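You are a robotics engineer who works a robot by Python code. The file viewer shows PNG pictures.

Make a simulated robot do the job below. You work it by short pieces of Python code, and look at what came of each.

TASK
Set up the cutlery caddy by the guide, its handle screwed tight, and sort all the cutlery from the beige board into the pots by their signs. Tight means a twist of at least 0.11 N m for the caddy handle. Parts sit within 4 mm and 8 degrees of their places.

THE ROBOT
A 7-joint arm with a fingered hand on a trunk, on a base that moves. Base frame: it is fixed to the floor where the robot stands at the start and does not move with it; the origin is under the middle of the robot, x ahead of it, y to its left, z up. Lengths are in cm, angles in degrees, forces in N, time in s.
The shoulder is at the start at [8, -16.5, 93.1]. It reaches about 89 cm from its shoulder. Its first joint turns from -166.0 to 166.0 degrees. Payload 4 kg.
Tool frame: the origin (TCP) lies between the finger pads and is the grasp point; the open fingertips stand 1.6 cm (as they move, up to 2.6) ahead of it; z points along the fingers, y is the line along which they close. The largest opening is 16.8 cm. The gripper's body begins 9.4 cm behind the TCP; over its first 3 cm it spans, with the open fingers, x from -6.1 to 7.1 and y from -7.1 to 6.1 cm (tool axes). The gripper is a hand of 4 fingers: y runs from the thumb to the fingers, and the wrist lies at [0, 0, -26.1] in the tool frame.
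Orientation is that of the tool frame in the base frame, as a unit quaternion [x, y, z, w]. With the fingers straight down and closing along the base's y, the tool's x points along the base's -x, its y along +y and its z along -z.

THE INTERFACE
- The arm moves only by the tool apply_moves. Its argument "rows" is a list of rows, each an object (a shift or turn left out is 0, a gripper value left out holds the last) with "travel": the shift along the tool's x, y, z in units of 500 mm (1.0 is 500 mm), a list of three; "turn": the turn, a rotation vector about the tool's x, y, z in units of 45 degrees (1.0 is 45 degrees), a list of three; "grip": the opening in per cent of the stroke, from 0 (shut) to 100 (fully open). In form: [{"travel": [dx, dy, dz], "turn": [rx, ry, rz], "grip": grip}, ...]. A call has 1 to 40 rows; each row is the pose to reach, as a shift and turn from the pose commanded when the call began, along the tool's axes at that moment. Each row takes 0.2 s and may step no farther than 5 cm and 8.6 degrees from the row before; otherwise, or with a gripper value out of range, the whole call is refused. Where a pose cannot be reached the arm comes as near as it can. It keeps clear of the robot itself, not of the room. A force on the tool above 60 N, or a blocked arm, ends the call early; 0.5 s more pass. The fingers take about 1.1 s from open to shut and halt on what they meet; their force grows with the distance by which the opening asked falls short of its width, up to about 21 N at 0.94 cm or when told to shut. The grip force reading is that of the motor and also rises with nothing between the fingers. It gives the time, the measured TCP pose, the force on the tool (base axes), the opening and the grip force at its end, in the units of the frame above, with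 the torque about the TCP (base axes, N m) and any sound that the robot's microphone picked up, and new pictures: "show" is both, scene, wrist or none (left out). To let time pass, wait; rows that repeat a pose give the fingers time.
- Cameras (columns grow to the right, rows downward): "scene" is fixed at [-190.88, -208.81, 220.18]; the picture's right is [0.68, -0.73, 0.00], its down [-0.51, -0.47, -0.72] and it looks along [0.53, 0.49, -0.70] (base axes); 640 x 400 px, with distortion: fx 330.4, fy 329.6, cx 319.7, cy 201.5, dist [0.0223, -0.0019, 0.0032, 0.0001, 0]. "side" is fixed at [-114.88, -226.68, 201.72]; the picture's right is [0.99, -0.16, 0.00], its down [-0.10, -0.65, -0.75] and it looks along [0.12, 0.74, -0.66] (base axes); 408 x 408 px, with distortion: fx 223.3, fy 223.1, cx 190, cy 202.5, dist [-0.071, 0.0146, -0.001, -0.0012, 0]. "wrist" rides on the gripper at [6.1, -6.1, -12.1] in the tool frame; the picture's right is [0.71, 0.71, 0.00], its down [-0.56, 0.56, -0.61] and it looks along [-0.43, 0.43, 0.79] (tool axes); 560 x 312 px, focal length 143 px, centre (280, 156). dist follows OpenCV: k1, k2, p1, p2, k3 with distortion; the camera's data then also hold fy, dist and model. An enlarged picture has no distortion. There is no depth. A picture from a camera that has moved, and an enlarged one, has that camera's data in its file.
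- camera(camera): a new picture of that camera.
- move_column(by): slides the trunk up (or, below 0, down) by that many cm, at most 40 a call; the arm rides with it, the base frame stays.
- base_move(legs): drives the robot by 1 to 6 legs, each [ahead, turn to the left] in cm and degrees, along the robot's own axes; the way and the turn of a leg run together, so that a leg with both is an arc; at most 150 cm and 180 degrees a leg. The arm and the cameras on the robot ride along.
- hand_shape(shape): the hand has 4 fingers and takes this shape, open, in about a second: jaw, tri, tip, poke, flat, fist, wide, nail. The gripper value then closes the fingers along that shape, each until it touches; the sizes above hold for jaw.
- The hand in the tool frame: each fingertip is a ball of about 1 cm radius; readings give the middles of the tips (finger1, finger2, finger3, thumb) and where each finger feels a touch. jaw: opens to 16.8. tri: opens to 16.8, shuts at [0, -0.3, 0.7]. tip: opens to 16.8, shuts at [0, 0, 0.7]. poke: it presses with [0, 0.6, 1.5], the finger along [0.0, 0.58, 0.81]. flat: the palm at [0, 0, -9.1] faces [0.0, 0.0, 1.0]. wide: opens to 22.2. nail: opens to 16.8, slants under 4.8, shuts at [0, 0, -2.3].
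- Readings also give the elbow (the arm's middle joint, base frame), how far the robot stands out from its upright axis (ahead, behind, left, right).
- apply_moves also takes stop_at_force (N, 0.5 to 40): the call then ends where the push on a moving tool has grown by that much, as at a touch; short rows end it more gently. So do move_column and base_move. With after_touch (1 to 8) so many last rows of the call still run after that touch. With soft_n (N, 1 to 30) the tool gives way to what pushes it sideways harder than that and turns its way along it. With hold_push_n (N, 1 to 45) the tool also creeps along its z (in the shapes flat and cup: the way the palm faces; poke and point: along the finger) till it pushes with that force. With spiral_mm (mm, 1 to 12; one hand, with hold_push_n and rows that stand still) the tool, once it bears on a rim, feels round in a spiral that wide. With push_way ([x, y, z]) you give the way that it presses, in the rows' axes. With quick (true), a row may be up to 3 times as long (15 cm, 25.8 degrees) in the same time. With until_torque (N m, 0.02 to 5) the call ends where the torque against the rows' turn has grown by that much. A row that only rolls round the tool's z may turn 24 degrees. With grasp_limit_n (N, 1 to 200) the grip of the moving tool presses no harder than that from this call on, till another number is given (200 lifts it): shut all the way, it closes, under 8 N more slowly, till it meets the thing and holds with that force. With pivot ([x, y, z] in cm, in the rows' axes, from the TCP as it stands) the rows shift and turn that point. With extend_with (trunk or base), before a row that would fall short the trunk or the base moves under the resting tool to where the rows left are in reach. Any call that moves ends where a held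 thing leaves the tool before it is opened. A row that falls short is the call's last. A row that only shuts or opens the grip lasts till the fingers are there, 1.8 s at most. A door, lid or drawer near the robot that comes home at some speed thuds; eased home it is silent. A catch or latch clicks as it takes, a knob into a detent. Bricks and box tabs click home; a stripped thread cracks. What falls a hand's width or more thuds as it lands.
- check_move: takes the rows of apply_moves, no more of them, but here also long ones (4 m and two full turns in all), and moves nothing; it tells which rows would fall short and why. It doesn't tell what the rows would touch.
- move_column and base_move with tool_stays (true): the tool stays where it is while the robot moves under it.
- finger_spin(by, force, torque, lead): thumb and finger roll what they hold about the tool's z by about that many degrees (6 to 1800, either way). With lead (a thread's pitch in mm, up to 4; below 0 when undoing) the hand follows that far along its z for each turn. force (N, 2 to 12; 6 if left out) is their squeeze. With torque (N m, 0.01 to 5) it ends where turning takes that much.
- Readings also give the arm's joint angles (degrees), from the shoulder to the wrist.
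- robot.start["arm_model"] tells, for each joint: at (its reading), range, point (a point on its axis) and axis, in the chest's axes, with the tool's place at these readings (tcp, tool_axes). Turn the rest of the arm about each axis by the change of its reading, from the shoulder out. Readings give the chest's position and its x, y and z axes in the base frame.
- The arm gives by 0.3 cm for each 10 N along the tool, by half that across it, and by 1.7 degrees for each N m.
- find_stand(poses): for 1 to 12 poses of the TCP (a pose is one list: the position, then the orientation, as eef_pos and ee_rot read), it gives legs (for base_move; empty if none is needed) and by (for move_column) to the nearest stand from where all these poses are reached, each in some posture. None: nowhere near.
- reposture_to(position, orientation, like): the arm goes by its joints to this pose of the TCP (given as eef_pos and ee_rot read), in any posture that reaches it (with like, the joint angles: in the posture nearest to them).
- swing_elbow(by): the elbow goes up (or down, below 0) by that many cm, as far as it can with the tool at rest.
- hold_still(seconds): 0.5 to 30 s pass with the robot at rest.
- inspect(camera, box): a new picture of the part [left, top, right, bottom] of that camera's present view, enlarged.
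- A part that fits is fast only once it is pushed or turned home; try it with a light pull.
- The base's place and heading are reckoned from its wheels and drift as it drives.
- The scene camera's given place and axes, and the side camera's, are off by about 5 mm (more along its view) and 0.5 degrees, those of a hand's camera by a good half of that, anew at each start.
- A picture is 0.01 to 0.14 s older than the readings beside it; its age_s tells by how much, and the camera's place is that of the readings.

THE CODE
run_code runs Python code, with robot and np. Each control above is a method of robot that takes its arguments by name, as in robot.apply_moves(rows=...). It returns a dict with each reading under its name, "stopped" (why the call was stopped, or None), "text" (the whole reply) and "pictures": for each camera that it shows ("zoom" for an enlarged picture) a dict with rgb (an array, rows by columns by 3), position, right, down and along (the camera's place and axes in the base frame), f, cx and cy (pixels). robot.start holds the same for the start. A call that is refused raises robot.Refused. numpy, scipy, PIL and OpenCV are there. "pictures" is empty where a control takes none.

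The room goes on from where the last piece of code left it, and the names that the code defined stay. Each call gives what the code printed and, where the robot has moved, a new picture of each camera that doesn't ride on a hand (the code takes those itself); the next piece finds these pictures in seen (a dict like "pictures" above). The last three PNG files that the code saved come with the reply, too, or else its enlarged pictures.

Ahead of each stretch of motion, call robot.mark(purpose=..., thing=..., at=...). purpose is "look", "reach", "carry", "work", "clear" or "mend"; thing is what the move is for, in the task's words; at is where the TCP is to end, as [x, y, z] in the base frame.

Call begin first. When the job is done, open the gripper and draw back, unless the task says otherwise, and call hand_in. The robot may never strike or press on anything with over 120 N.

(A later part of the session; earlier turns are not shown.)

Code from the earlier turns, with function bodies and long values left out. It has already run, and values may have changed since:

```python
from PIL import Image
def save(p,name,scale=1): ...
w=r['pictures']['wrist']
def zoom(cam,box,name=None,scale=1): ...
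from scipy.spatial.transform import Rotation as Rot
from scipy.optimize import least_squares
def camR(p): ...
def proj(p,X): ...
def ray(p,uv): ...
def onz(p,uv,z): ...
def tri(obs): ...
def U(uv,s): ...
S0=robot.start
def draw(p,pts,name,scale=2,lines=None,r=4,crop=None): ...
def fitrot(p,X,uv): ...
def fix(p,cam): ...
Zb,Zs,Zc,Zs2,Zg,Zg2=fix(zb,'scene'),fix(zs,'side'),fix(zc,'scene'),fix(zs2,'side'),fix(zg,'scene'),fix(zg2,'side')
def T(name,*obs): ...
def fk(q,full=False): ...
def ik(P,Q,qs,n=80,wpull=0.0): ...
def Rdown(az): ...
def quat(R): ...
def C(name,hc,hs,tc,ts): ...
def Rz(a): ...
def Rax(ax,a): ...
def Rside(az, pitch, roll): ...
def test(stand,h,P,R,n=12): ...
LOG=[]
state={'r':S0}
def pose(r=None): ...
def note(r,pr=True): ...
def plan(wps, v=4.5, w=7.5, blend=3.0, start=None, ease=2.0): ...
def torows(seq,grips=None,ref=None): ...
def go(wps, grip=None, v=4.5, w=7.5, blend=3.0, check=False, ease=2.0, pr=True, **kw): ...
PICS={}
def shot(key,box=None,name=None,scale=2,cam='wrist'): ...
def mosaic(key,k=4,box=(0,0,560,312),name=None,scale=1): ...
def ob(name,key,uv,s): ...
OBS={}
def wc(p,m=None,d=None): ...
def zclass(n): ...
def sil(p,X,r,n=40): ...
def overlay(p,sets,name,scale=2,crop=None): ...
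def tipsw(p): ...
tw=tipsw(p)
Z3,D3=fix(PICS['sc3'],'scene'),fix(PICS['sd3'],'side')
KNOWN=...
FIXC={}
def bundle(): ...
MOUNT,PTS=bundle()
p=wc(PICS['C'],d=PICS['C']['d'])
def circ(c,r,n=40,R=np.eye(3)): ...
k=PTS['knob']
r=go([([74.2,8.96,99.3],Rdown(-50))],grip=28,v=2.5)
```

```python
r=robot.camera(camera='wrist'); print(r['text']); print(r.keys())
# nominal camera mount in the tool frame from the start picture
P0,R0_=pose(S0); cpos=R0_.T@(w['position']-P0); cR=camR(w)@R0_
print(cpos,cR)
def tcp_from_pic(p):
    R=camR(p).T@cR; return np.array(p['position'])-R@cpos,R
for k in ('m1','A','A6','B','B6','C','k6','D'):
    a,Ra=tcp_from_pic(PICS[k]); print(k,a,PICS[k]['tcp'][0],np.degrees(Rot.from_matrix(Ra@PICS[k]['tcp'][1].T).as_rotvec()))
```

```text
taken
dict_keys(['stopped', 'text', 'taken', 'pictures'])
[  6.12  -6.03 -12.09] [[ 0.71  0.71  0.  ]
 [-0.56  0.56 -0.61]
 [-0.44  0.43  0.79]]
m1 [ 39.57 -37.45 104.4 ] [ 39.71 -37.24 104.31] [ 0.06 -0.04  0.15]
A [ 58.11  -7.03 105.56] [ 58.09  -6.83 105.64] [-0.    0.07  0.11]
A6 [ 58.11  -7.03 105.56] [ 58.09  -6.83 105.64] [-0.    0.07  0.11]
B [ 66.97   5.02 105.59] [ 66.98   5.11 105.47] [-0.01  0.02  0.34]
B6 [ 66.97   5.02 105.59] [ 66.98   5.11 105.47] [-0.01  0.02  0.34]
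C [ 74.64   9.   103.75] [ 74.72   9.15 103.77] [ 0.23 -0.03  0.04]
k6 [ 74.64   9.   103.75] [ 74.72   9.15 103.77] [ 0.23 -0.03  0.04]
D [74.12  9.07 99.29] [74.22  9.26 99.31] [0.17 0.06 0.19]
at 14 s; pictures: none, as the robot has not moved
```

```python
cpos=np.array([6.1,-6.08,-12.1])
def pose_meas():
    p=robot.camera(camera='wrist')['pictures']['wrist']; a,Ra=tcp_from_pic(p); r=state['r']
    b=np.array(r['eef_pos']);Rb=Rot.from_quat(r['ee_rot']).as_matrix()
    return 0.65*a+0.35*b, Ra@Rot.from_rotvec(0.35*Rot.from_matrix(Ra.T@Rb).as_rotvec()).as_matrix()
def pose(r=None):
    if r is not None: return np.array(r['eef_pos'],float),Rot.from_quat(r['ee_rot']).as_matrix()
    if state.get('for') is not state['r']: state['pm']=pose_meas(); state['for']=state['r']
    return state['pm']
def totool(p,X):
    a,Ra=tcp_from_pic(p); return (np.array(X)-a)@Ra
D=wc(PICS['D']); print('knob in tool',totool(PICS['D'],onz(D,U((557,803),2),100.5)),'holder',totool(PICS['D'],onz(D,U((558,358),2),83.8)),onz(D,U((558,358),2),83.8),'stud',onz(D,U((709,43),2),83.24))
def grip(g,n=1,**kw): return note(robot.apply_moves(rows=[{'grip':g}]*n,**kw))
r=grip(0,grasp_limit_n=12); print(r['fingertips'])
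```

```text
knob in tool [ 0.   -0.07 -1.22] holder [-0.04 -0.   15.48] [74.14  9.1  83.8 ] stud [68.17 12.75 83.24]
t 15.3 P [74.24  9.27 99.29] z [-0.  0. -1.] y [ 0.76  0.64 -0.  ] F [-0.6, -0.5, -0.7] T [0.0, -0.03, 0.01] w 2.77 gf 12.3 stop None
   q [12.4, -49.1, 31.6, 57.7, 0.7, 90.9, -8.3] {'mean force': [-0.09, -0.02, 0.09], 'touch': [None, [0.0, 1.76, 0.73], None, [-0.04, -1.52, 0.55]], "joints allow a turn about the tool's z of": [250.0, -210.0]}
[[11.21, -0.02, -0.25], [0.11, 2.3, 0.66], [-11.25, 0.0, -0.24], [0.03, -2.25, 0.6]]
at 15 s; pictures: scene, side
```

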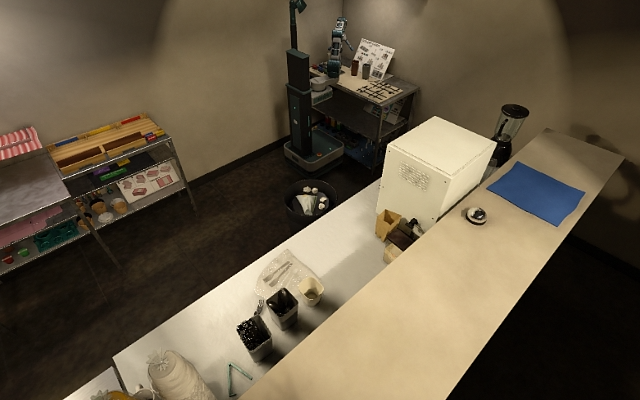

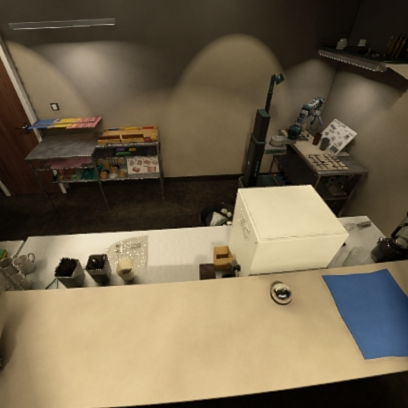

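```python
robot.mark(purpose='carry',thing='caddy handle',at=[68.2,12.7,102.6])
P,R=pose(); print(P)
R=Rdown(-50)
r=go([(P+[0,0,4.8],R),([68.22,12.7,104.0],R),([68.22,12.7,102.9],R)],v=2.5,blend=1.0)
print(pose()[0])
m=shot('E',[250,70,310,125],'a.png',3)
z=shot('sc5',[326,48,356,82],'b.png',2.5,cam='scene')
z=shot('sd5',[294,114,322,146],'c.png',3,cam='side')
```

```text
[74.19  9.18 99.27]
t 17.2 P [ 68.2   12.79 102.75] z [-0.  0. -1.] y [ 0.76  0.64 -0.  ] F [0.0, 0.6, -0.1] T [0.01, 0.0, 0.03] w 2.77 gf 11.5 stop None
   q [9.7, -54.3, 23.2, 63.4, 0.6, 93.5, -0.4] {'touch': [None, [0.03, 1.71, 0.64], None, [-0.02, -1.48, 0.6]], "joints allow a turn about the tool's z of": [230.0, -170.0]}
[ 68.26  12.74 102.74]
at 17 s; pictures: scene, side, a.png, b.png, c.png
```

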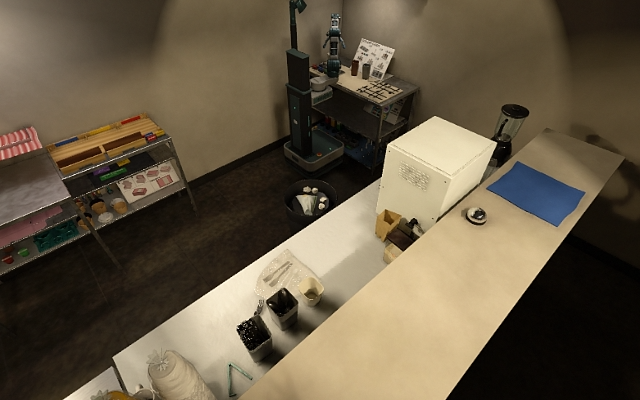

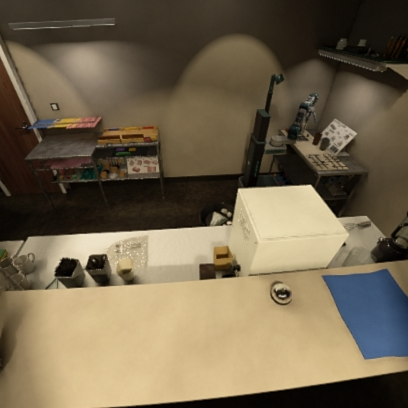

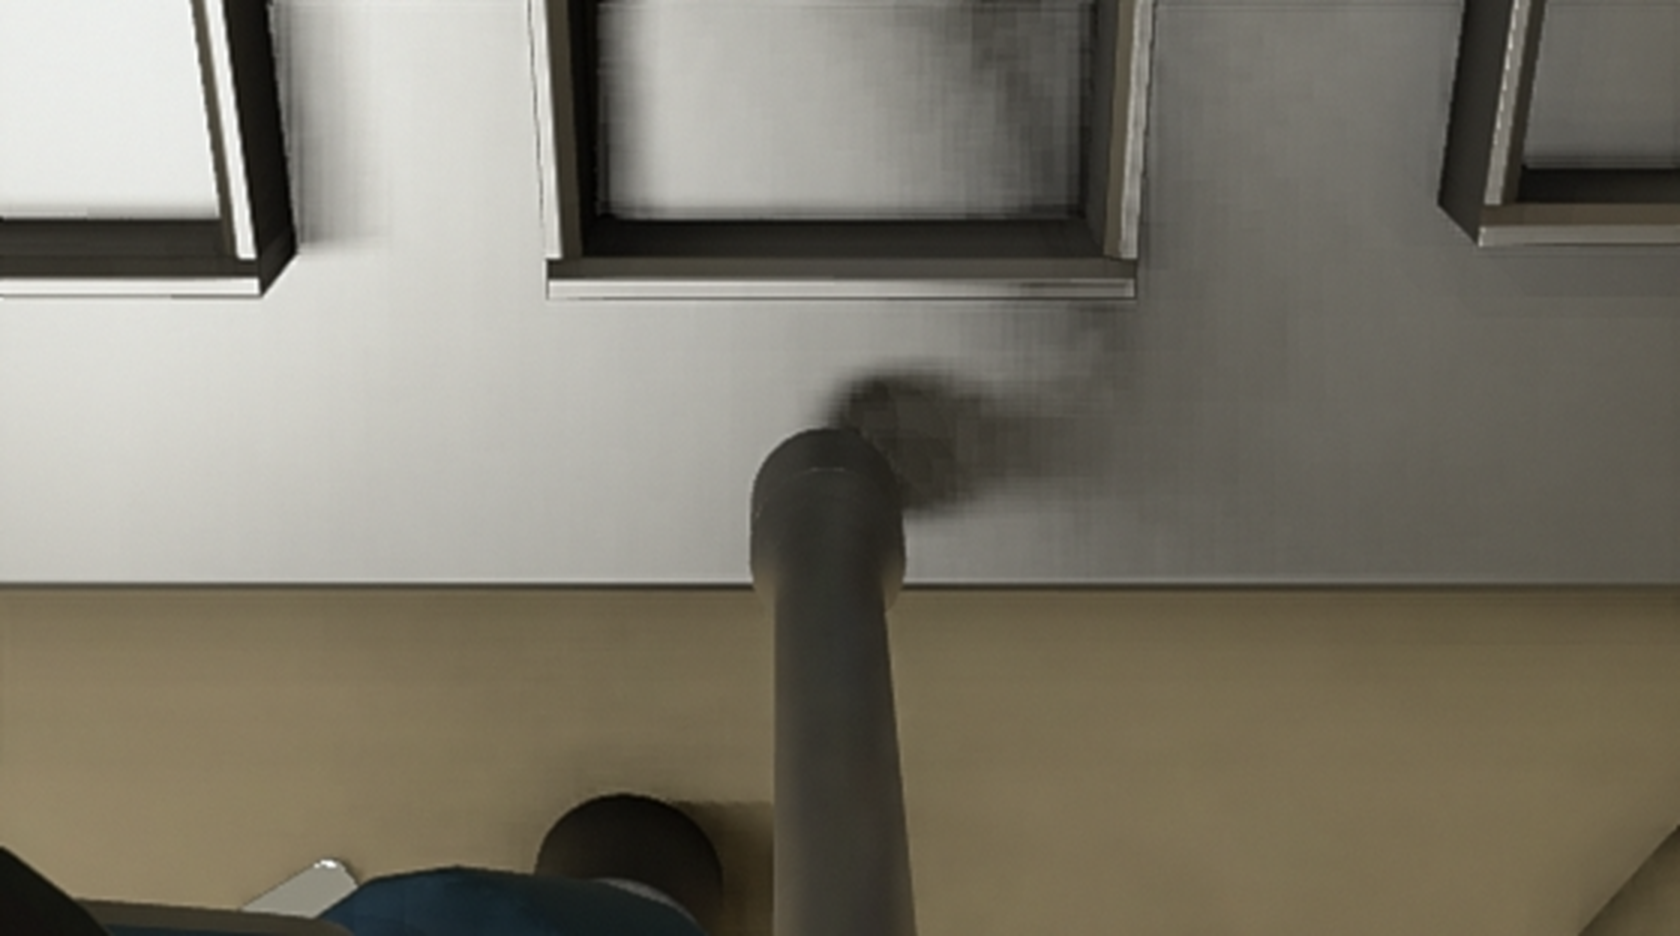

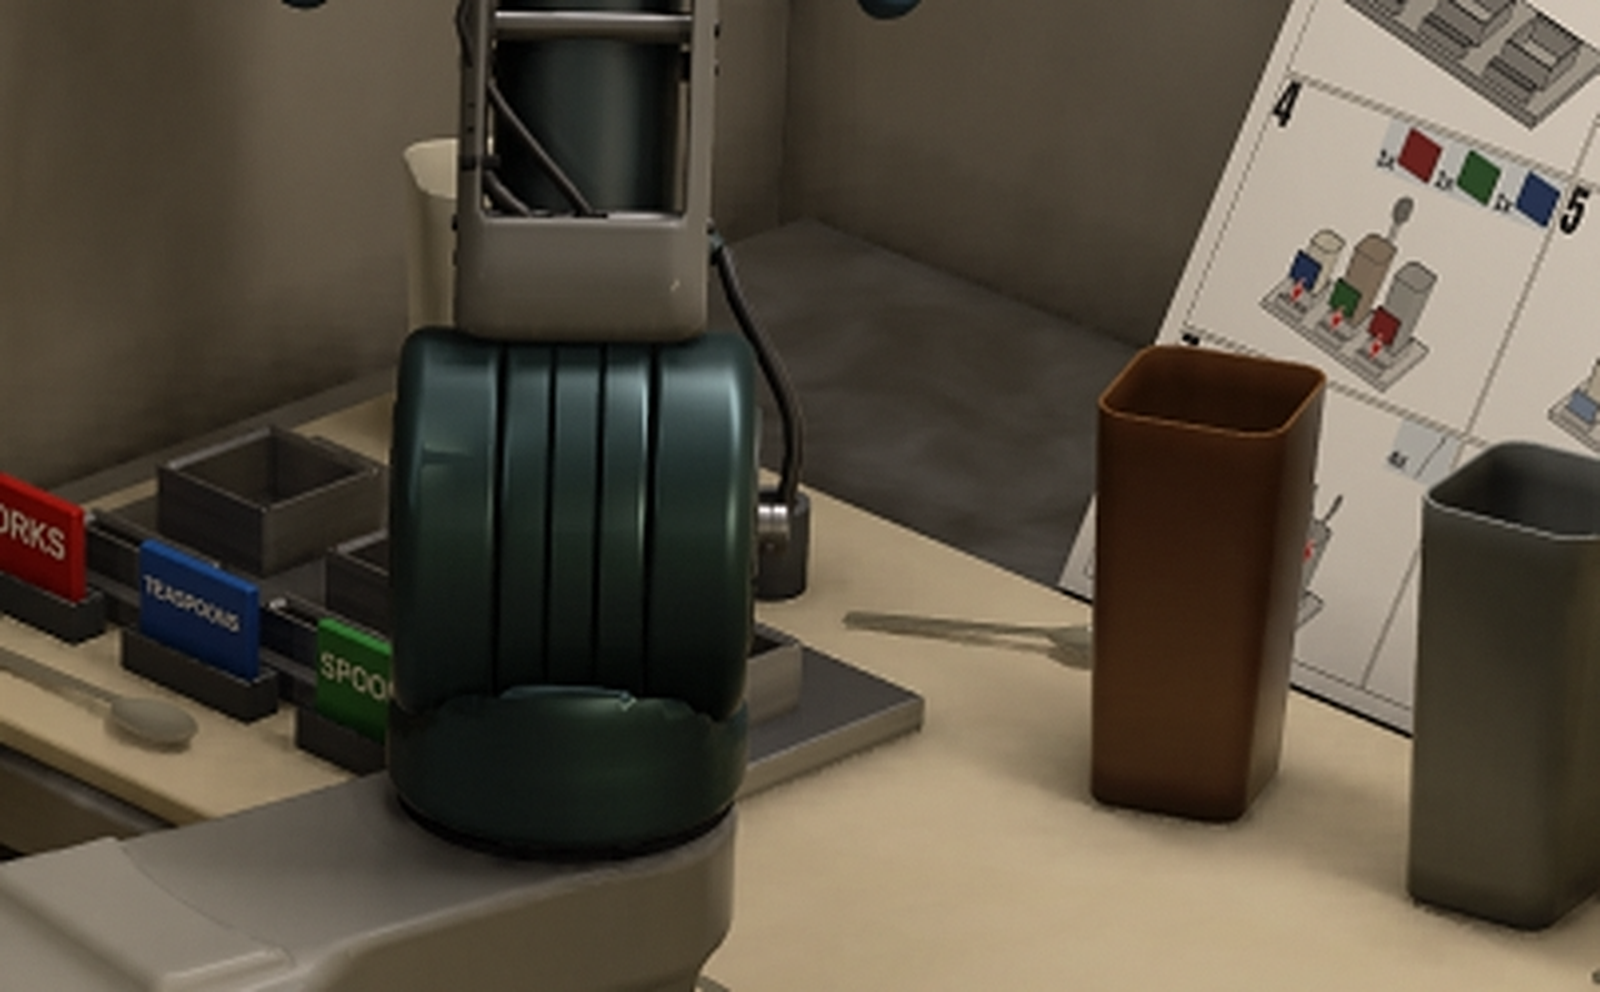

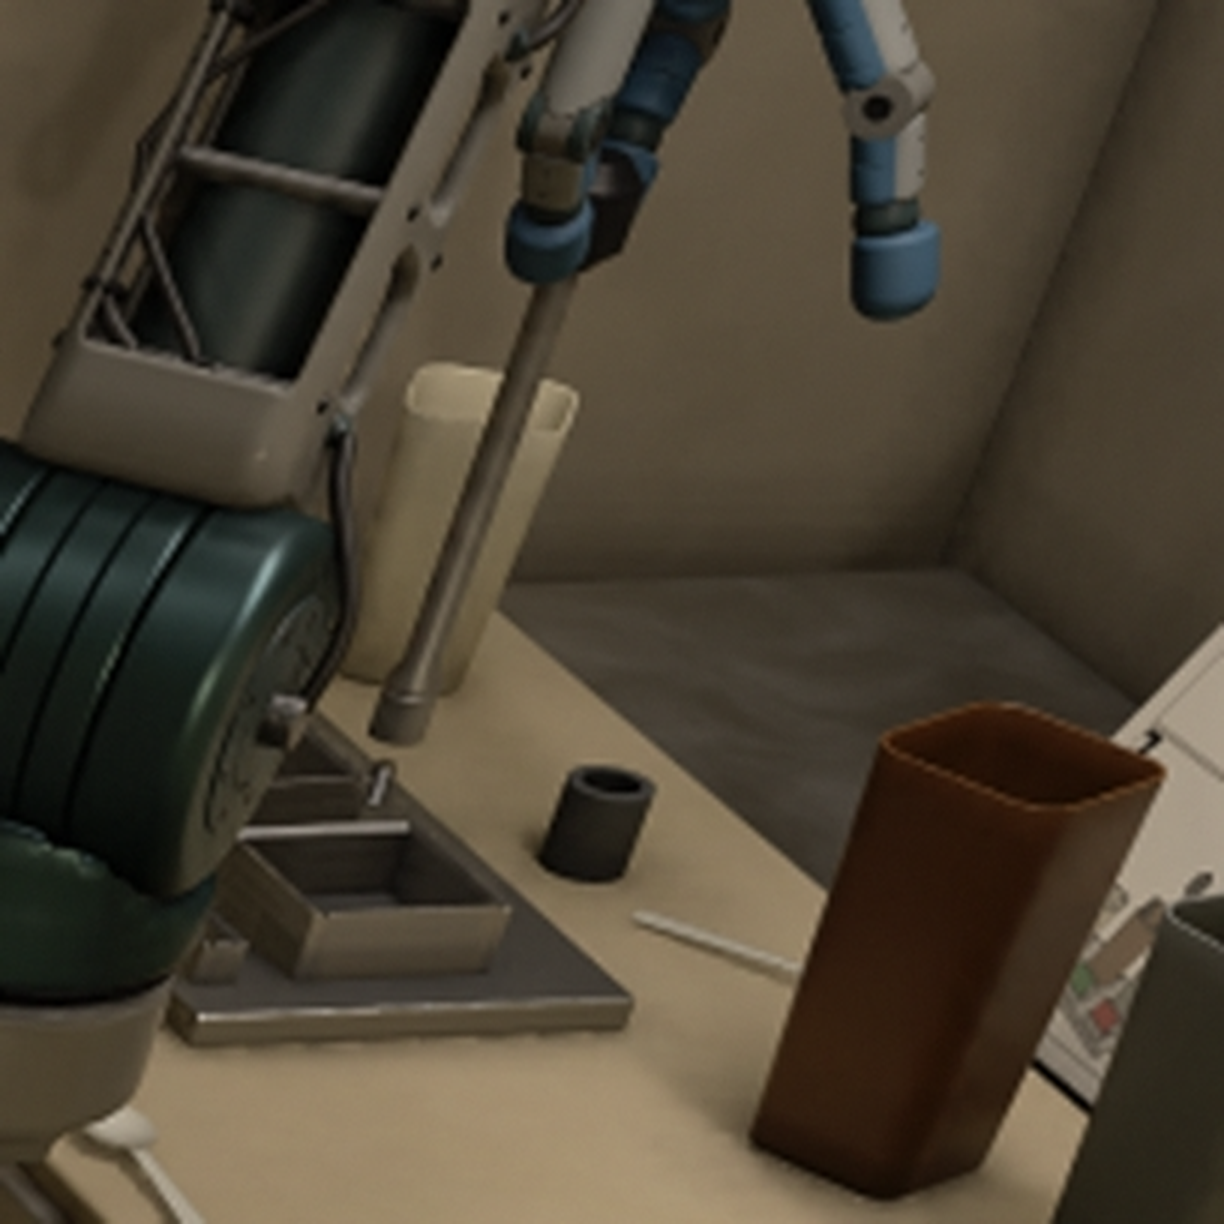

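```python
E=wc(PICS['E'])
for n,uv in dict(s2_fr=(548,298),s2_fl=(1136,298),s3_fl=(261,296),s1_fr=(1479,246)).items(): print(n,onz(E,U(uv,3),PTS[n][2])-PTS[n])
s=PTS['stud']
overlay(E,[(E,[circ([s[0],s[1],84.3],0.85),circ([s[0],s[1],85.8],0.85)],(255,0,255)),(E,[circ(s,0.4)],(0,255,0))],'a.png',4,(800,400,1500,1000))
D5=wc(fix(PICS['sd5'],'side'),FIXC['side'])
overlay(D5,[(D5,[circ([s[0],s[1],84.3],0.85),circ([s[0],s[1],85.8],0.85),np.array([s,s+[0,0,20]])],(255,0,255)),(D5,[circ(s,0.4)],(0,255,0))],'b.png',6,(500,1100,1100,1750))
```

```text
s2_fr [0.07 0.01 0.  ]
s2_fl [0.11 0.03 0.  ]
s3_fl [0.07 0.01 0.  ]
s1_fr [ 0.09 -0.01  0.  ]
at 17 s; pictures: a.png, b.png
```

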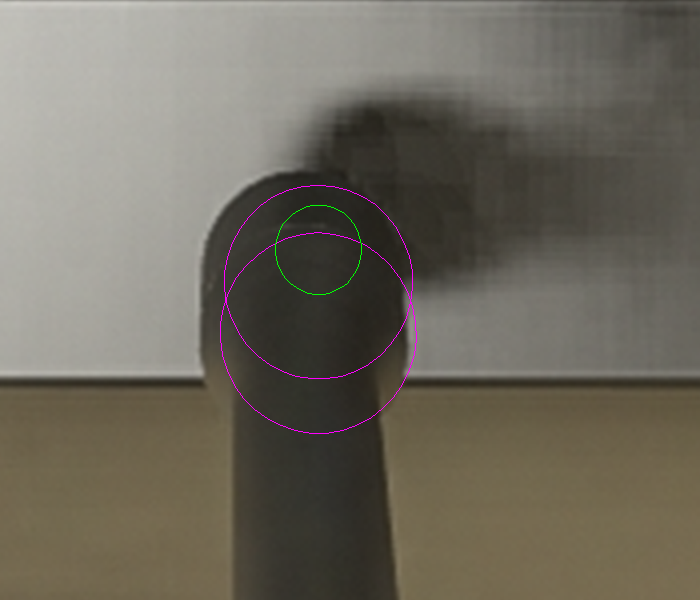

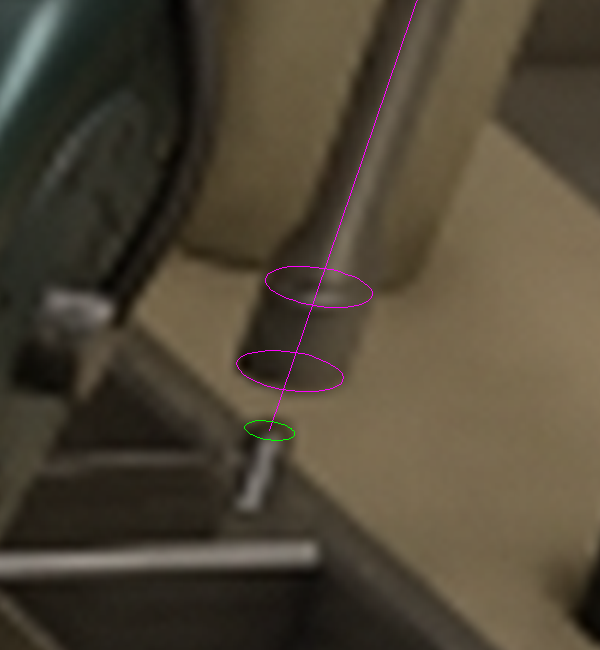

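```python
def rel(steps,g=None,**kw):
    # steps: cumulative shifts in base axes
    P,R=pose(); rows=[{'travel':(R.T@np.array(s,float)/50).tolist()} for s in steps]
    if g is not None:
        for x in rows: x['grip']=g
    return note(robot.apply_moves(rows=rows,**kw))
r=rel([[0.09,0.14,-z] for z in (0.3,0.6,0.85,1.05,1.25,1.45,1.65,1.85,2.05)],stop_at_force=3)
print(pose()[0],r['text'])
m=shot('F',[250,70,310,125],'a.png',2)
z=shot('sd6',[298,124,312,140],'b.png',2.5,cam='side')
```

```text
t 19.9 P [ 68.18  12.77 100.85] z [-0.01 -0.01 -1.  ] y [ 0.77  0.64 -0.01] F [-2.0, -1.0, 0.0] T [-0.05, 0.03, 0.03] w 2.72 gf 12.2 stop stopped in row 9: the force on the tool changed by as much as was asked; the commanded pose now lies on the row's line, as far along as the tool got
   q [7.3, -51.6, 21.4, 70.2, 2.3, 88.9, -2.2] {'touch': [None, [-0.03, 1.5, 0.66], None, [-0.02, -1.74, 0.71]], "joints allow a turn about the tool's z of": [260.0, -230.0], 'stopped in row 9': "the force on the tool changed by as much as was asked; the commanded pose now lies on the row's line, as far along as the tool got"}
[ 68.21  12.74 100.82] time_s: 19.9
eef_pos: [68.18, 12.77, 100.85]
ee_rot: [0.423, 0.906, -0.004, -0.002]
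force: [-2.0, -1.0, 0.0]
ft_torque: [-0.05, 0.03, 0.03]
width: 2.72
grip_force: 12.2
shape: tip
fingertips: [[9.86, -0.03, 0.56], [0.01, 2.09, 0.63], [-9.78, 0.01, 0.39], [-0.03, -2.29, 0.75]]
touch: [-, [-0.03, 1.5, 0.66], -, [-0.02, -1.74, 0.71]]
joint angles: [7.3, -51.6, 21.4, 70.2, 2.3, 88.9, -2.2]
elbow: [46.56, -5.44, 124.34]
joints allow a turn about the tool's z of: [260.0, -230.0]
trunk travel left (down, up): [-49.4, 9.6]
robot x, y, heading: [14.04, -9.91, -4.4]
stands out: [60.6, 25.5, 35.1, 26.7]
chest position: [13.95, -9.81, 100.94]
chest axes: [[0.9972, -0.0745, 0.0002], [0.0745, 0.9972, 0.0001], [-0.0002, 0.0, 1.0]]
stopped in row 9: the force on the tool changed by as much as was asked; the commanded pose now lies on the row's line, as far along as the tool got
at 20 s; pictures: scene, side, a.png, b.png
```

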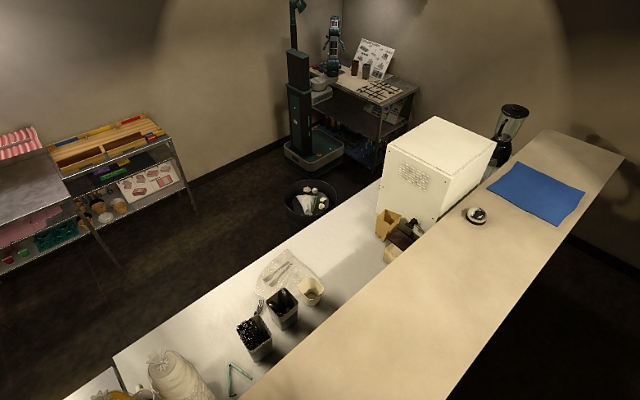

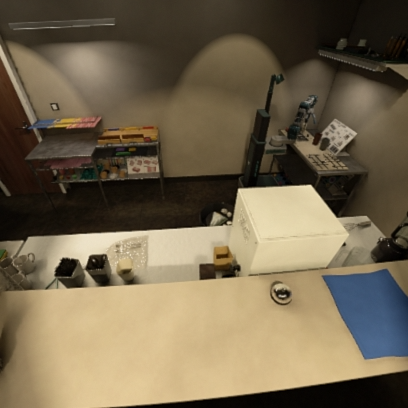

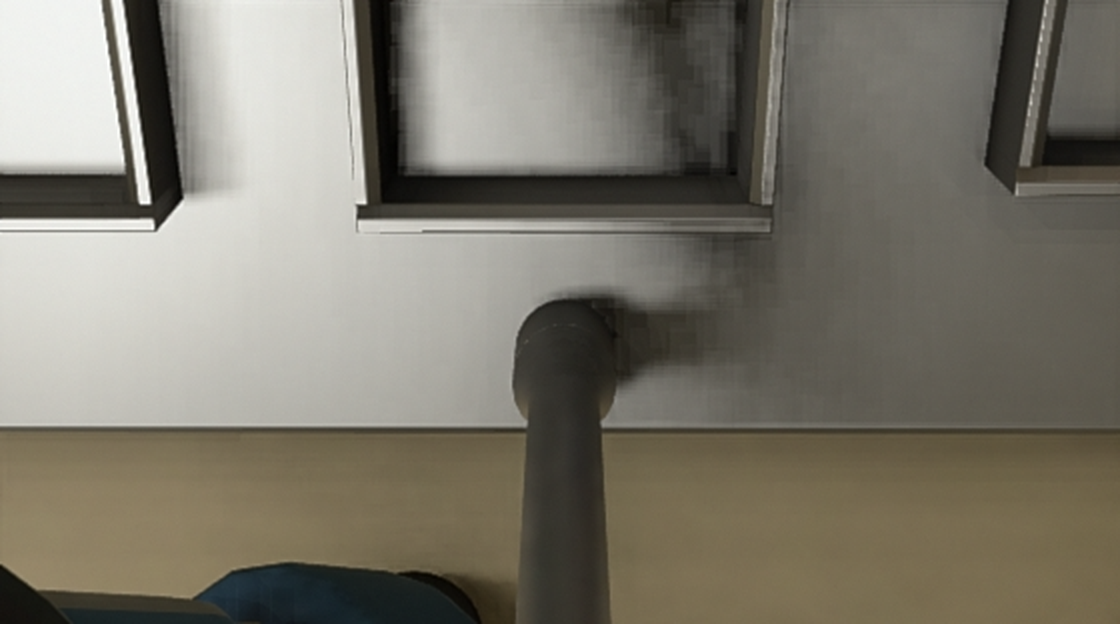

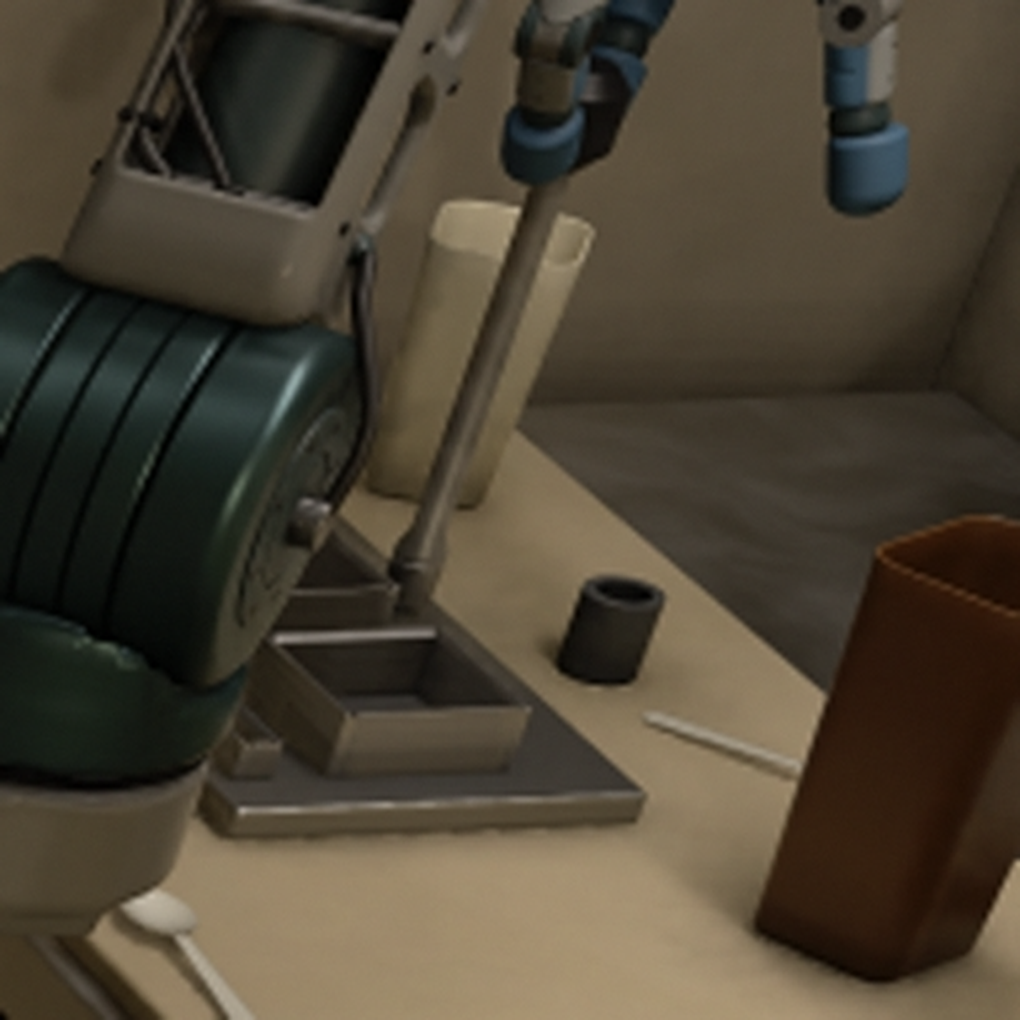

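```python
robot.mark(purpose='work',thing='caddy handle',at=[68.2,12.7,100.4])
r=note(robot.finger_spin(by=1440,force=8,torque=0.15,lead=1.25)); print(r['text'])
m=shot('G',[240,70,320,190],'a.png',3)
z=shot('sd7',[298,124,312,140],'b.png',2.5,cam='side')
```

```text
t 82.0 P [ 68.12  12.63 100.45] z [-0.01 -0.01 -1.  ] y [-0.79  0.62  0.  ] F [-0.2, 0.7, 0.3] T [0.0, -0.01, 0.0] w 3.71 gf 0.1 stop None
   q [-38.8, 1.3, 25.4, 65.5, 82.8, 89.9, 168.4] {'mean force': [-0.36, -0.18, -0.47], 'fingers rolled': 619.0, 'strokes': 9}
time_s: 82.0
eef_pos: [68.12, 12.63, 100.45]
ee_rot: [-0.438, 0.899, -0.002, -0.007]
force: [-0.2, 0.7, 0.3]
mean force: [-0.36, -0.18, -0.47]
ft_torque: [0.0, -0.01, 0.0]
width: 3.71
grip_force: 0.1
shape: tip
fingertips: [[12.34, 0.02, -1.23], [-0.02, 2.79, 0.72], [-12.31, 0.04, -1.16], [0.01, -2.84, 0.63]]
joint angles: [-38.8, 1.3, 25.4, 65.5, 82.8, 89.9, 168.4]
elbow: [45.75, 7.19, 123.13]
trunk travel left (down, up): [-49.4, 9.6]
robot x, y, heading: [14.04, -9.91, -4.4]
stands out: [60.7, 25.5, 38.4, 26.7]
chest position: [13.97, -9.79, 100.97]
chest axes: [[0.9972, -0.0745, 0.0], [0.0745, 0.9972, -0.0002], [0.0001, 0.0002, 1.0]]
fingers rolled: 619.0
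strokes: 9
at 82 s; pictures: scene, side, a.png, b.png
```

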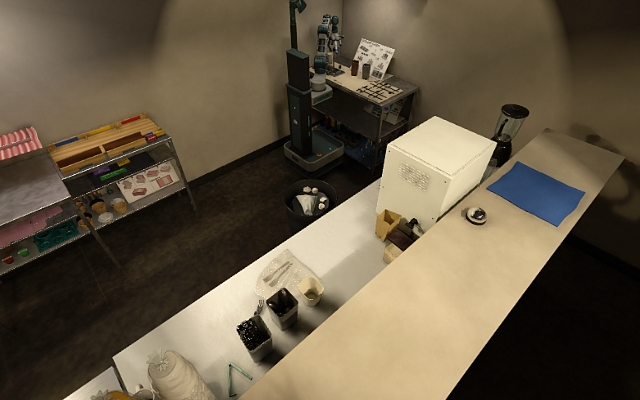

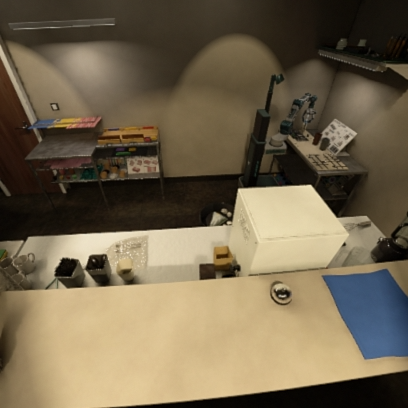

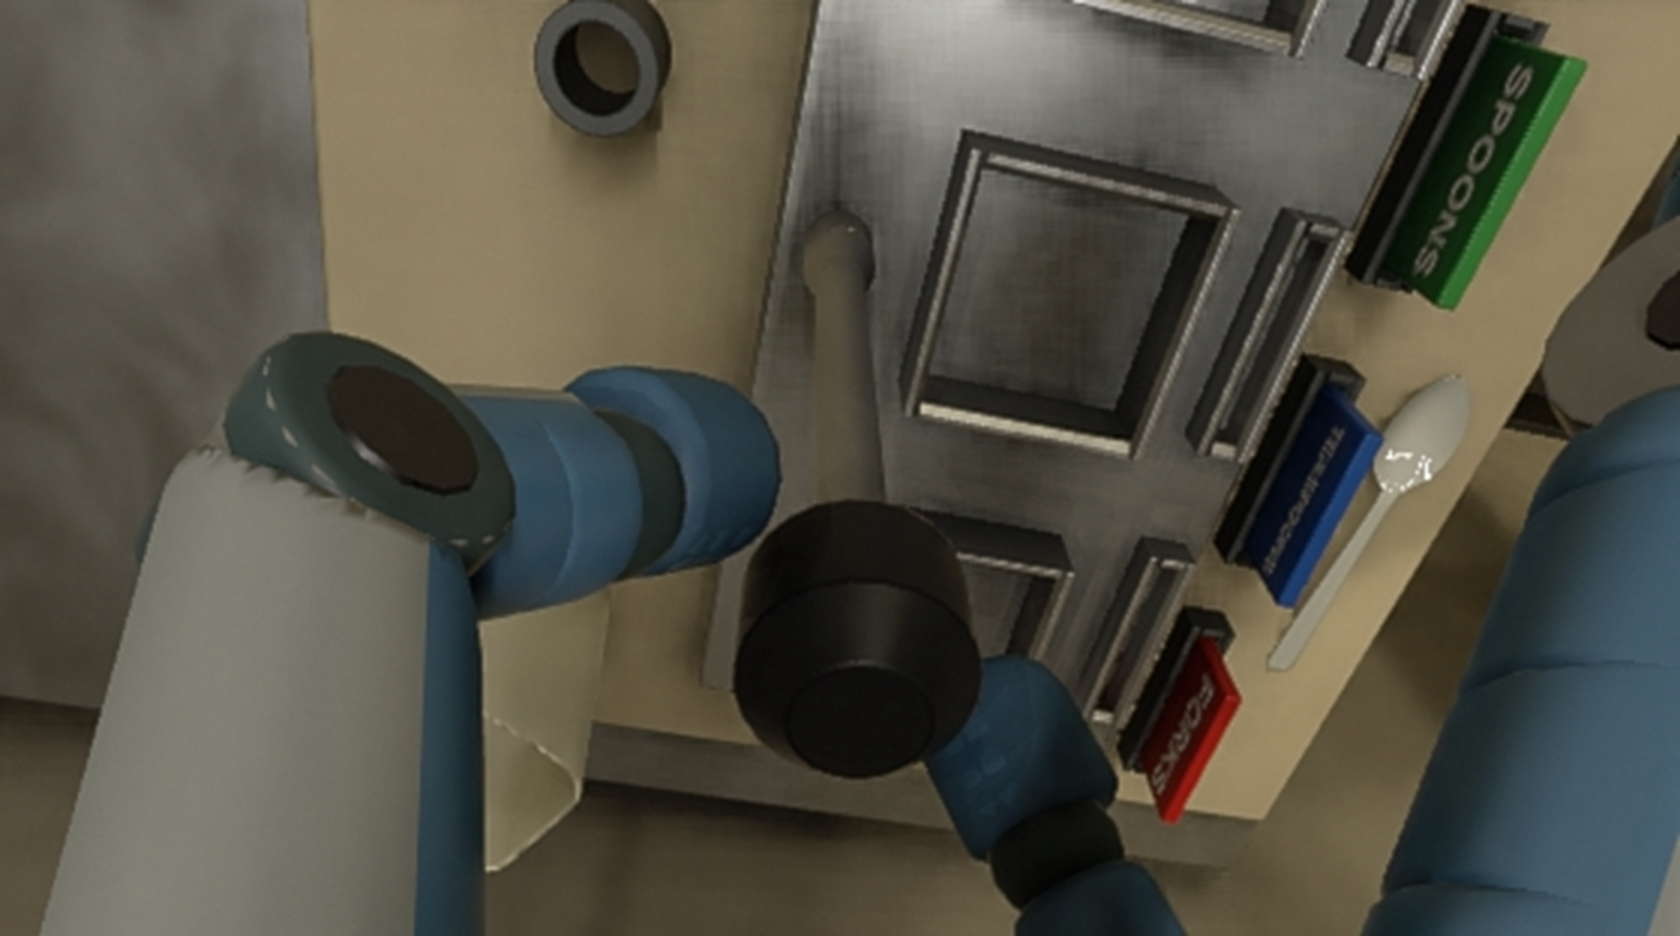

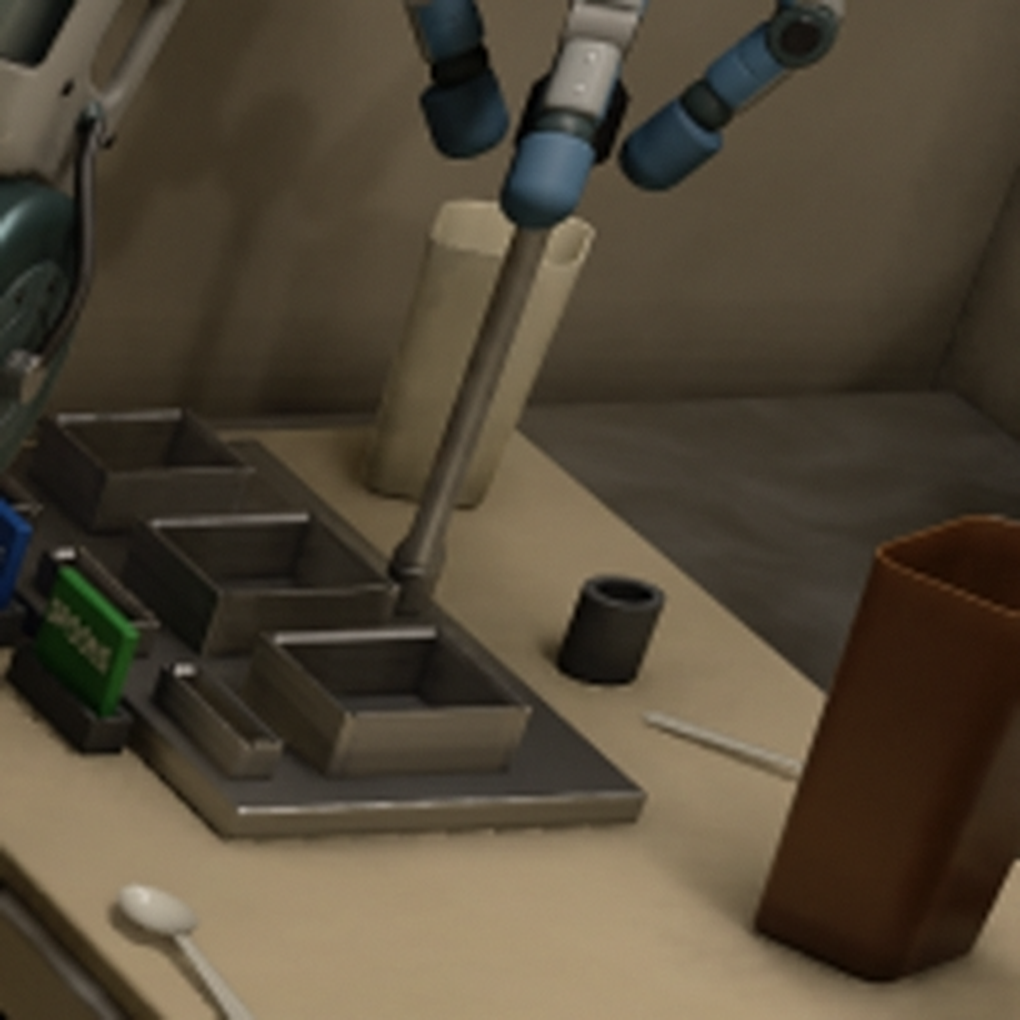

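```python
a=PICS['sd6']['rgb'];b=PICS['sd7']['rgb']
c=np.hstack([a[190:260,135:200],b[190:260,135:200]]); Image.fromarray(c.astype(np.uint8)).resize((130*9,70*9),Image.BICUBIC).save('a.png')
m=mosaic('G6',6,(230,20,360,190),name='b.png',scale=1.5)
print(pose()[0],LOG[-1])
```

```text
[ 68.16  12.55 100.38] {'stopped': None, 'text': 'time_s: 82.0\neef_pos: [68.12, 12.63, 100.45]\nee_rot: [-0.438, 0.899, -0.002, -0.007]\nforce: [-0.2, 0.7, 0.3]\nmean force: [-0.36, -0.18, -0.47]\nft_torque: [0.0, -0.01, 0.0]\nwidth: 3.71\ngrip_force: 0.1\nshape: tip\nfingertips: [[12.34, 0.02, -1.23], [-0.02, 2.79, 0.72], [-12.31, 0.04, -1.16], [0.01, -2.84, 0.63]]\njoint angles: [-38.8, 1.3, 25.4, 65.5, 82.8, 89.9, 168.4]\nelbow: [45.75, 7.19, 123.13]\ntrunk travel left (down, up): [-49.4, 9.6]\nrobot x, y, heading: [14.04, -9.91, -4.4]\nstands out: [60.7, 25.5, 38.4, 26.7]\nchest position: [13.97, -9.79, 100.97]\nchest axes: [[0.9972, -0.0745, 0.0], [0.0745, 0.9972, -0.0002], [0.0001, 0.0002, 1.0]]\nfingers rolled: 619.0\nstrokes: 9', 'time_s': 82.0, 'eef_pos': [68.12, 12.63, 100.45], 'ee_rot': [-0.438, 0.899, -0.002, -0.007], 'force': [-0.2, 0.7, 0.3], 'mean force': [-0.36, -0.18, -0.47], 'ft_torque': [0.0, -0.01, 0.0], 'width': 3.71, 'grip_force': 0.1, 'shape': 'tip', 'fingertips': [[12.34, 0.02, -1.23], [-0.02, 2.79, 0.72], [-12.31, 0.04, -1.16], [0.01, -2.84, 0.63]], 'joint angles': [-38.8, 1.3, 25.4, 65.5, 82.8, 89.9, 168.4], 'elbow': [45.75, 7.19, 123.13], 'trunk travel left (down, up)': [-49.4, 9.6], 'robot x, y, heading': [14.04, -9.91, -4.4], 'stands out': [60.7, 25.5, 38.4, 26.7], 'chest position': [13.97, -9.79, 100.97], 'chest axes': [[0.9972, -0.0745, 0.0], [0.0745, 0.9972, -0.0002], [0.0001, 0.0002, 1.0]], 'fingers rolled': 619.0, 'strokes': 9}
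at 82 s; pictures: a.png, b.png
```

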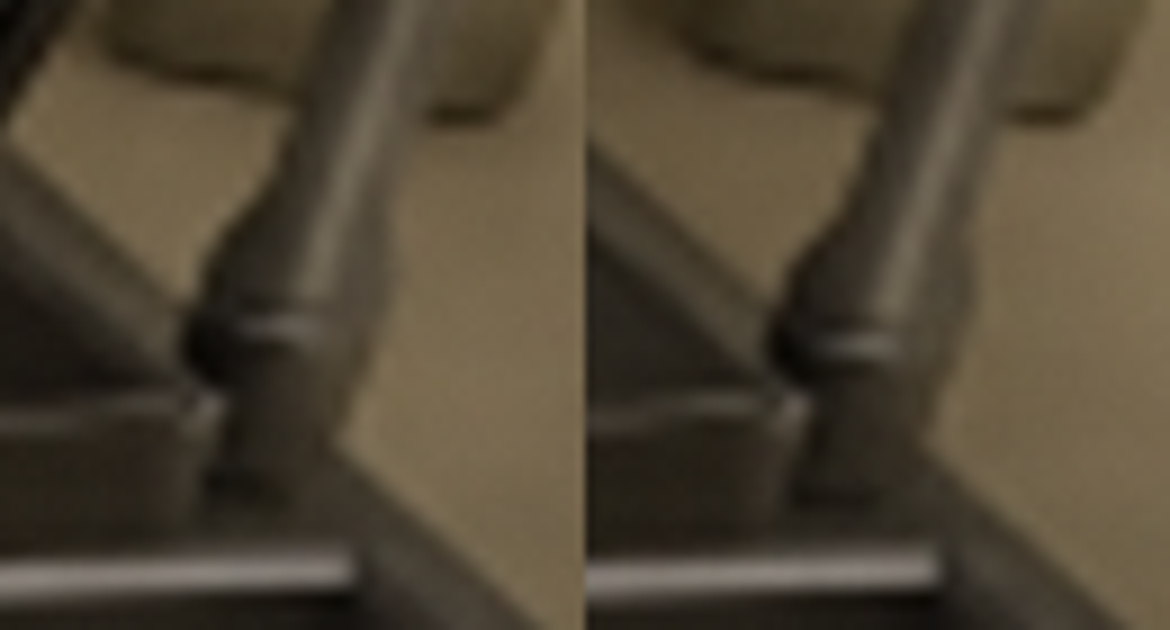

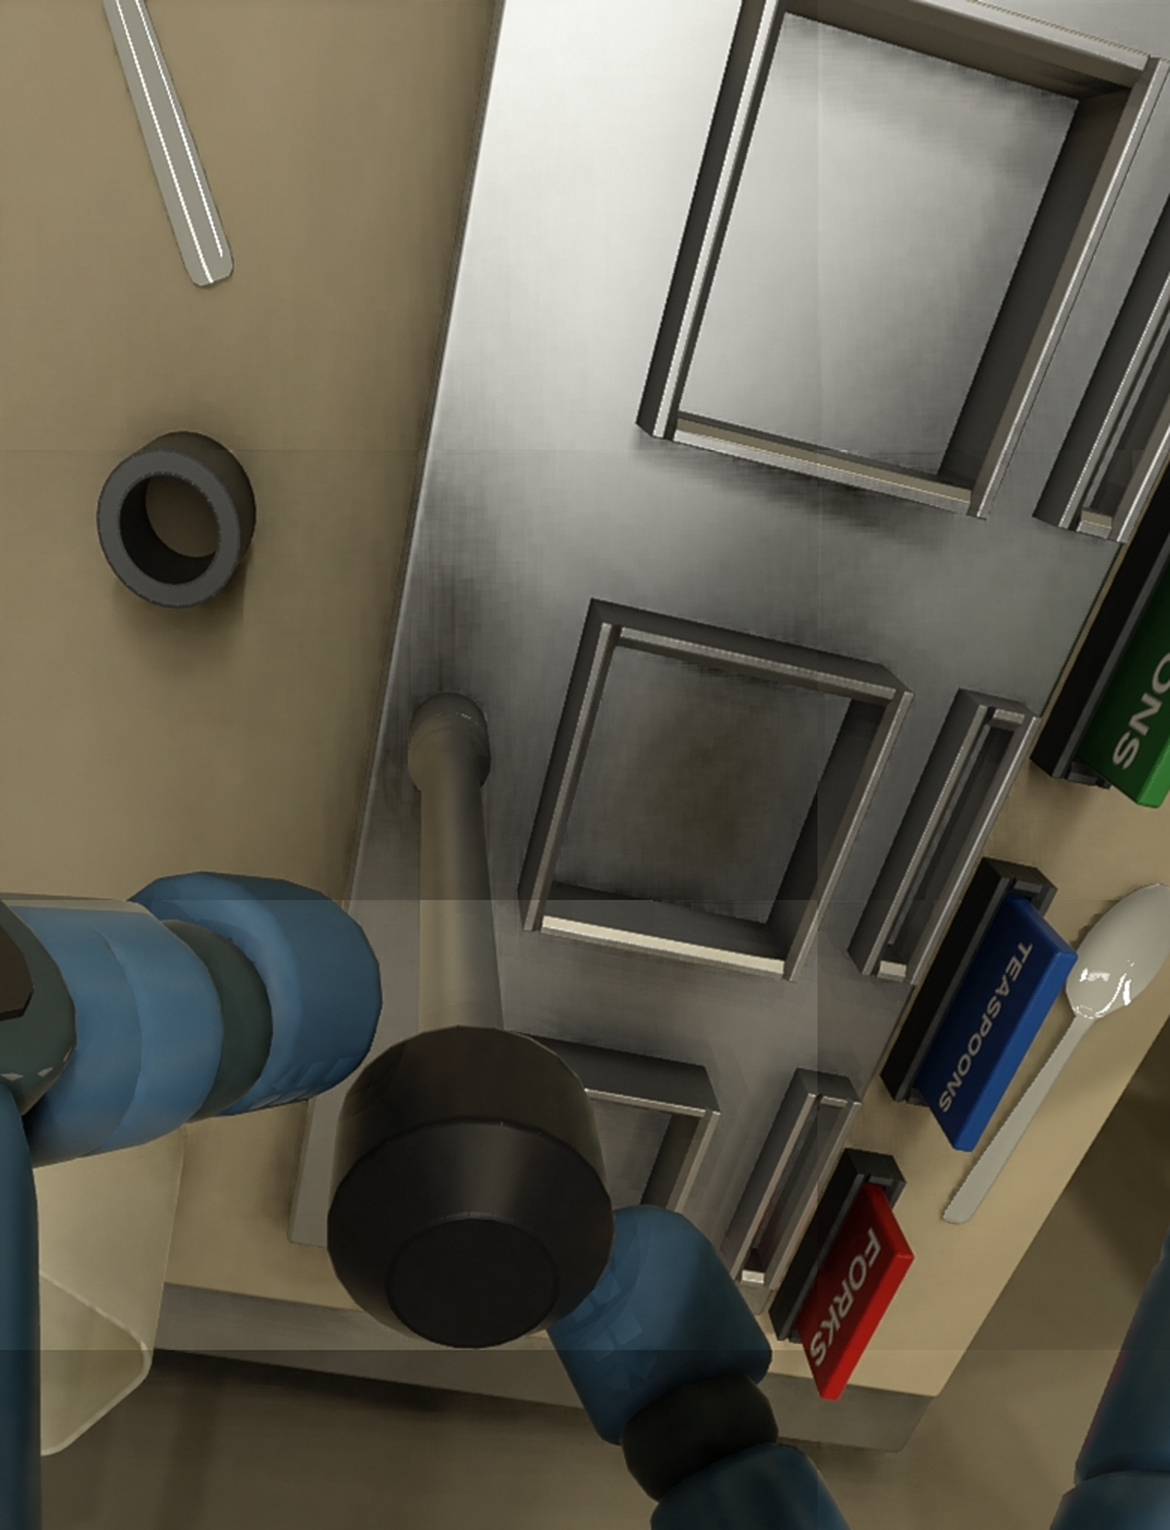

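```python
for k,uv in dict(s3_fl=(662,439),s3_nl=(987,519),s2_fr=(603,623),s2_nr=(914,692),s2_nl=(795,981),s2_fl=(524,930),s1_nr=(720,1111),l2_nr=(1039,716),l2_fr=(979,705),l2_fl=(862,974),l2_nl=(915,985),l1_nr=(862,1102),l1_fr=(813,1093),l3_nl=(1122,543),l3_fl=(1058,528),holder=(170,528),tsp3end=(215,283),base_fl=(290,1241)).items():
    ob(k,'G6',uv,1.5); print(k,onz(wc(PICS['G6']),U(uv,1.5),PTS[k][2])-PTS[k])
for k,uv in dict(knob=(557,803),holder=(558,358),stud=(709,43),tsp3end=(399,320)).items(): ob(k,'D',uv,2)
MOUNT,PTS=bundle()
for k in('knob','holder','stud','base_nr','base_fr','s3_nr','tsp3end'): print(k,PTS[k])
G=wc(PICS['G6'],d=PICS['G6']['d'])
for z in(101.6,101.8,102.0,102.2): X=onz(G,U((472,1283),1.5),z); print(X,totool(PICS['G6'],X))
print(tcp_from_pic(PICS['G6']))
```

```text
s3_fl [-0.52 -0.11  0.  ]
s3_nl [-0.41 -0.12  0.  ]
s2_fr [-0.34 -0.12  0.  ]
s2_nr [-0.37 -0.13  0.  ]
s2_nl [-0.36 -0.12  0.  ]
s2_fl [-0.31 -0.09  0.  ]
s1_nr [-0.33 -0.15  0.  ]
l2_nr [-0.28 -0.11  0.  ]
l2_fr [-0.36 -0.09  0.  ]
l2_fl [-0.32 -0.1   0.  ]
l2_nl [-0.41 -0.1   0.  ]
l1_nr [-0.36 -0.09  0.  ]
l1_fr [-0.47 -0.08  0.  ]
l3_nl [-0.33 -0.09  0.  ]
l3_fl [-0.36 -0.08  0.  ]
holder [-0.27 -0.15  0.  ]
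tsp3end [-0.35 -0.1   0.  ]
base_fl [-0.3  -0.14  0.  ]
mount [-0.28 -0.27  0.1  -0.45 -0.35  0.16] sd [0.08 0.09 0.1  0.1  0.14 0.14] rms 0.8018267840102952
{'A6': array([ 0.02,  0.01,  0.01,  0.01, -0.03, -0.04]), 'B6': array([-0.02, -0.12, -0.02, -0.21,  0.04,  0.  ]), 'C': array([ 0.05,  0.  , -0.  , -0.  , -0.05,  0.01]), 'D': array([-0.04,  0.02,  0.01,  0.03,  0.02, -0.01]), 'G6': array([-0.01,  0.  ,  0.  ,  0.01, -0.  ,  0.04])}
{'scene': array([ 0.09, -0.73, -0.76,  0.18, -0.09,  0.22]), 'side': array([ 0.73,  0.  ,  0.09, -0.04,  0.09, -0.01])}
knob [ 74.12   8.83 100.46]
holder [74.11  8.85 83.79]
stud [68.12 12.49 83.34]
base_nr [53.76 -1.8  81.99]
base_fr [68.42 -2.95 81.99]
s3_nr [57.97 -0.07 84.43]
tsp3end [73.68  4.89 81.02]
[ 68.14  12.65 101.6 ] [-0.08  0.12 -1.26]
[ 68.17  12.49 101.8 ] [ 0.04  0.   -1.46]
[ 68.2   12.32 102.  ] [ 0.15 -0.12 -1.66]
[ 68.23  12.16 102.2 ] [ 0.26 -0.24 -1.86]
(array([ 68.18,  12.5 , 100.34]), array([[-0.62, -0.79, -0.01],
       [-0.79,  0.62, -0.01],
       [ 0.02,  0.  , -1.  ]]))
at 82 s; pictures: none, as the robot has not moved
```

```python
def roll(total,step,g=None,first=None,**kw):
    n=int(np.ceil(abs(total)/step)); sp=np.array([min(1,(i+1)/2.0,(n+1-i)/2.0) for i in range(n+1)]); a=np.cumsum(sp)/sp.sum()*total
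    rows=[{'turn':[0,0,float(x/45)]} for x in a]
    if g is not None:
        for x in rows: x['grip']=g
    if kw.pop('check',False): print(robot.check_move(rows=rows)['text']); return
    return note(robot.apply_moves(rows=rows,**kw))
roll(-400,22,check=True)
```

```text
every row is in reach
fingertips at the last pose, as now bent (base frame): [[68.6, 0.3, 101.7], [65.4, 12.5, 99.7], [67.8, 24.9, 101.5], [71.0, 12.7, 99.7]]
at 82 s; pictures: scene, side
```

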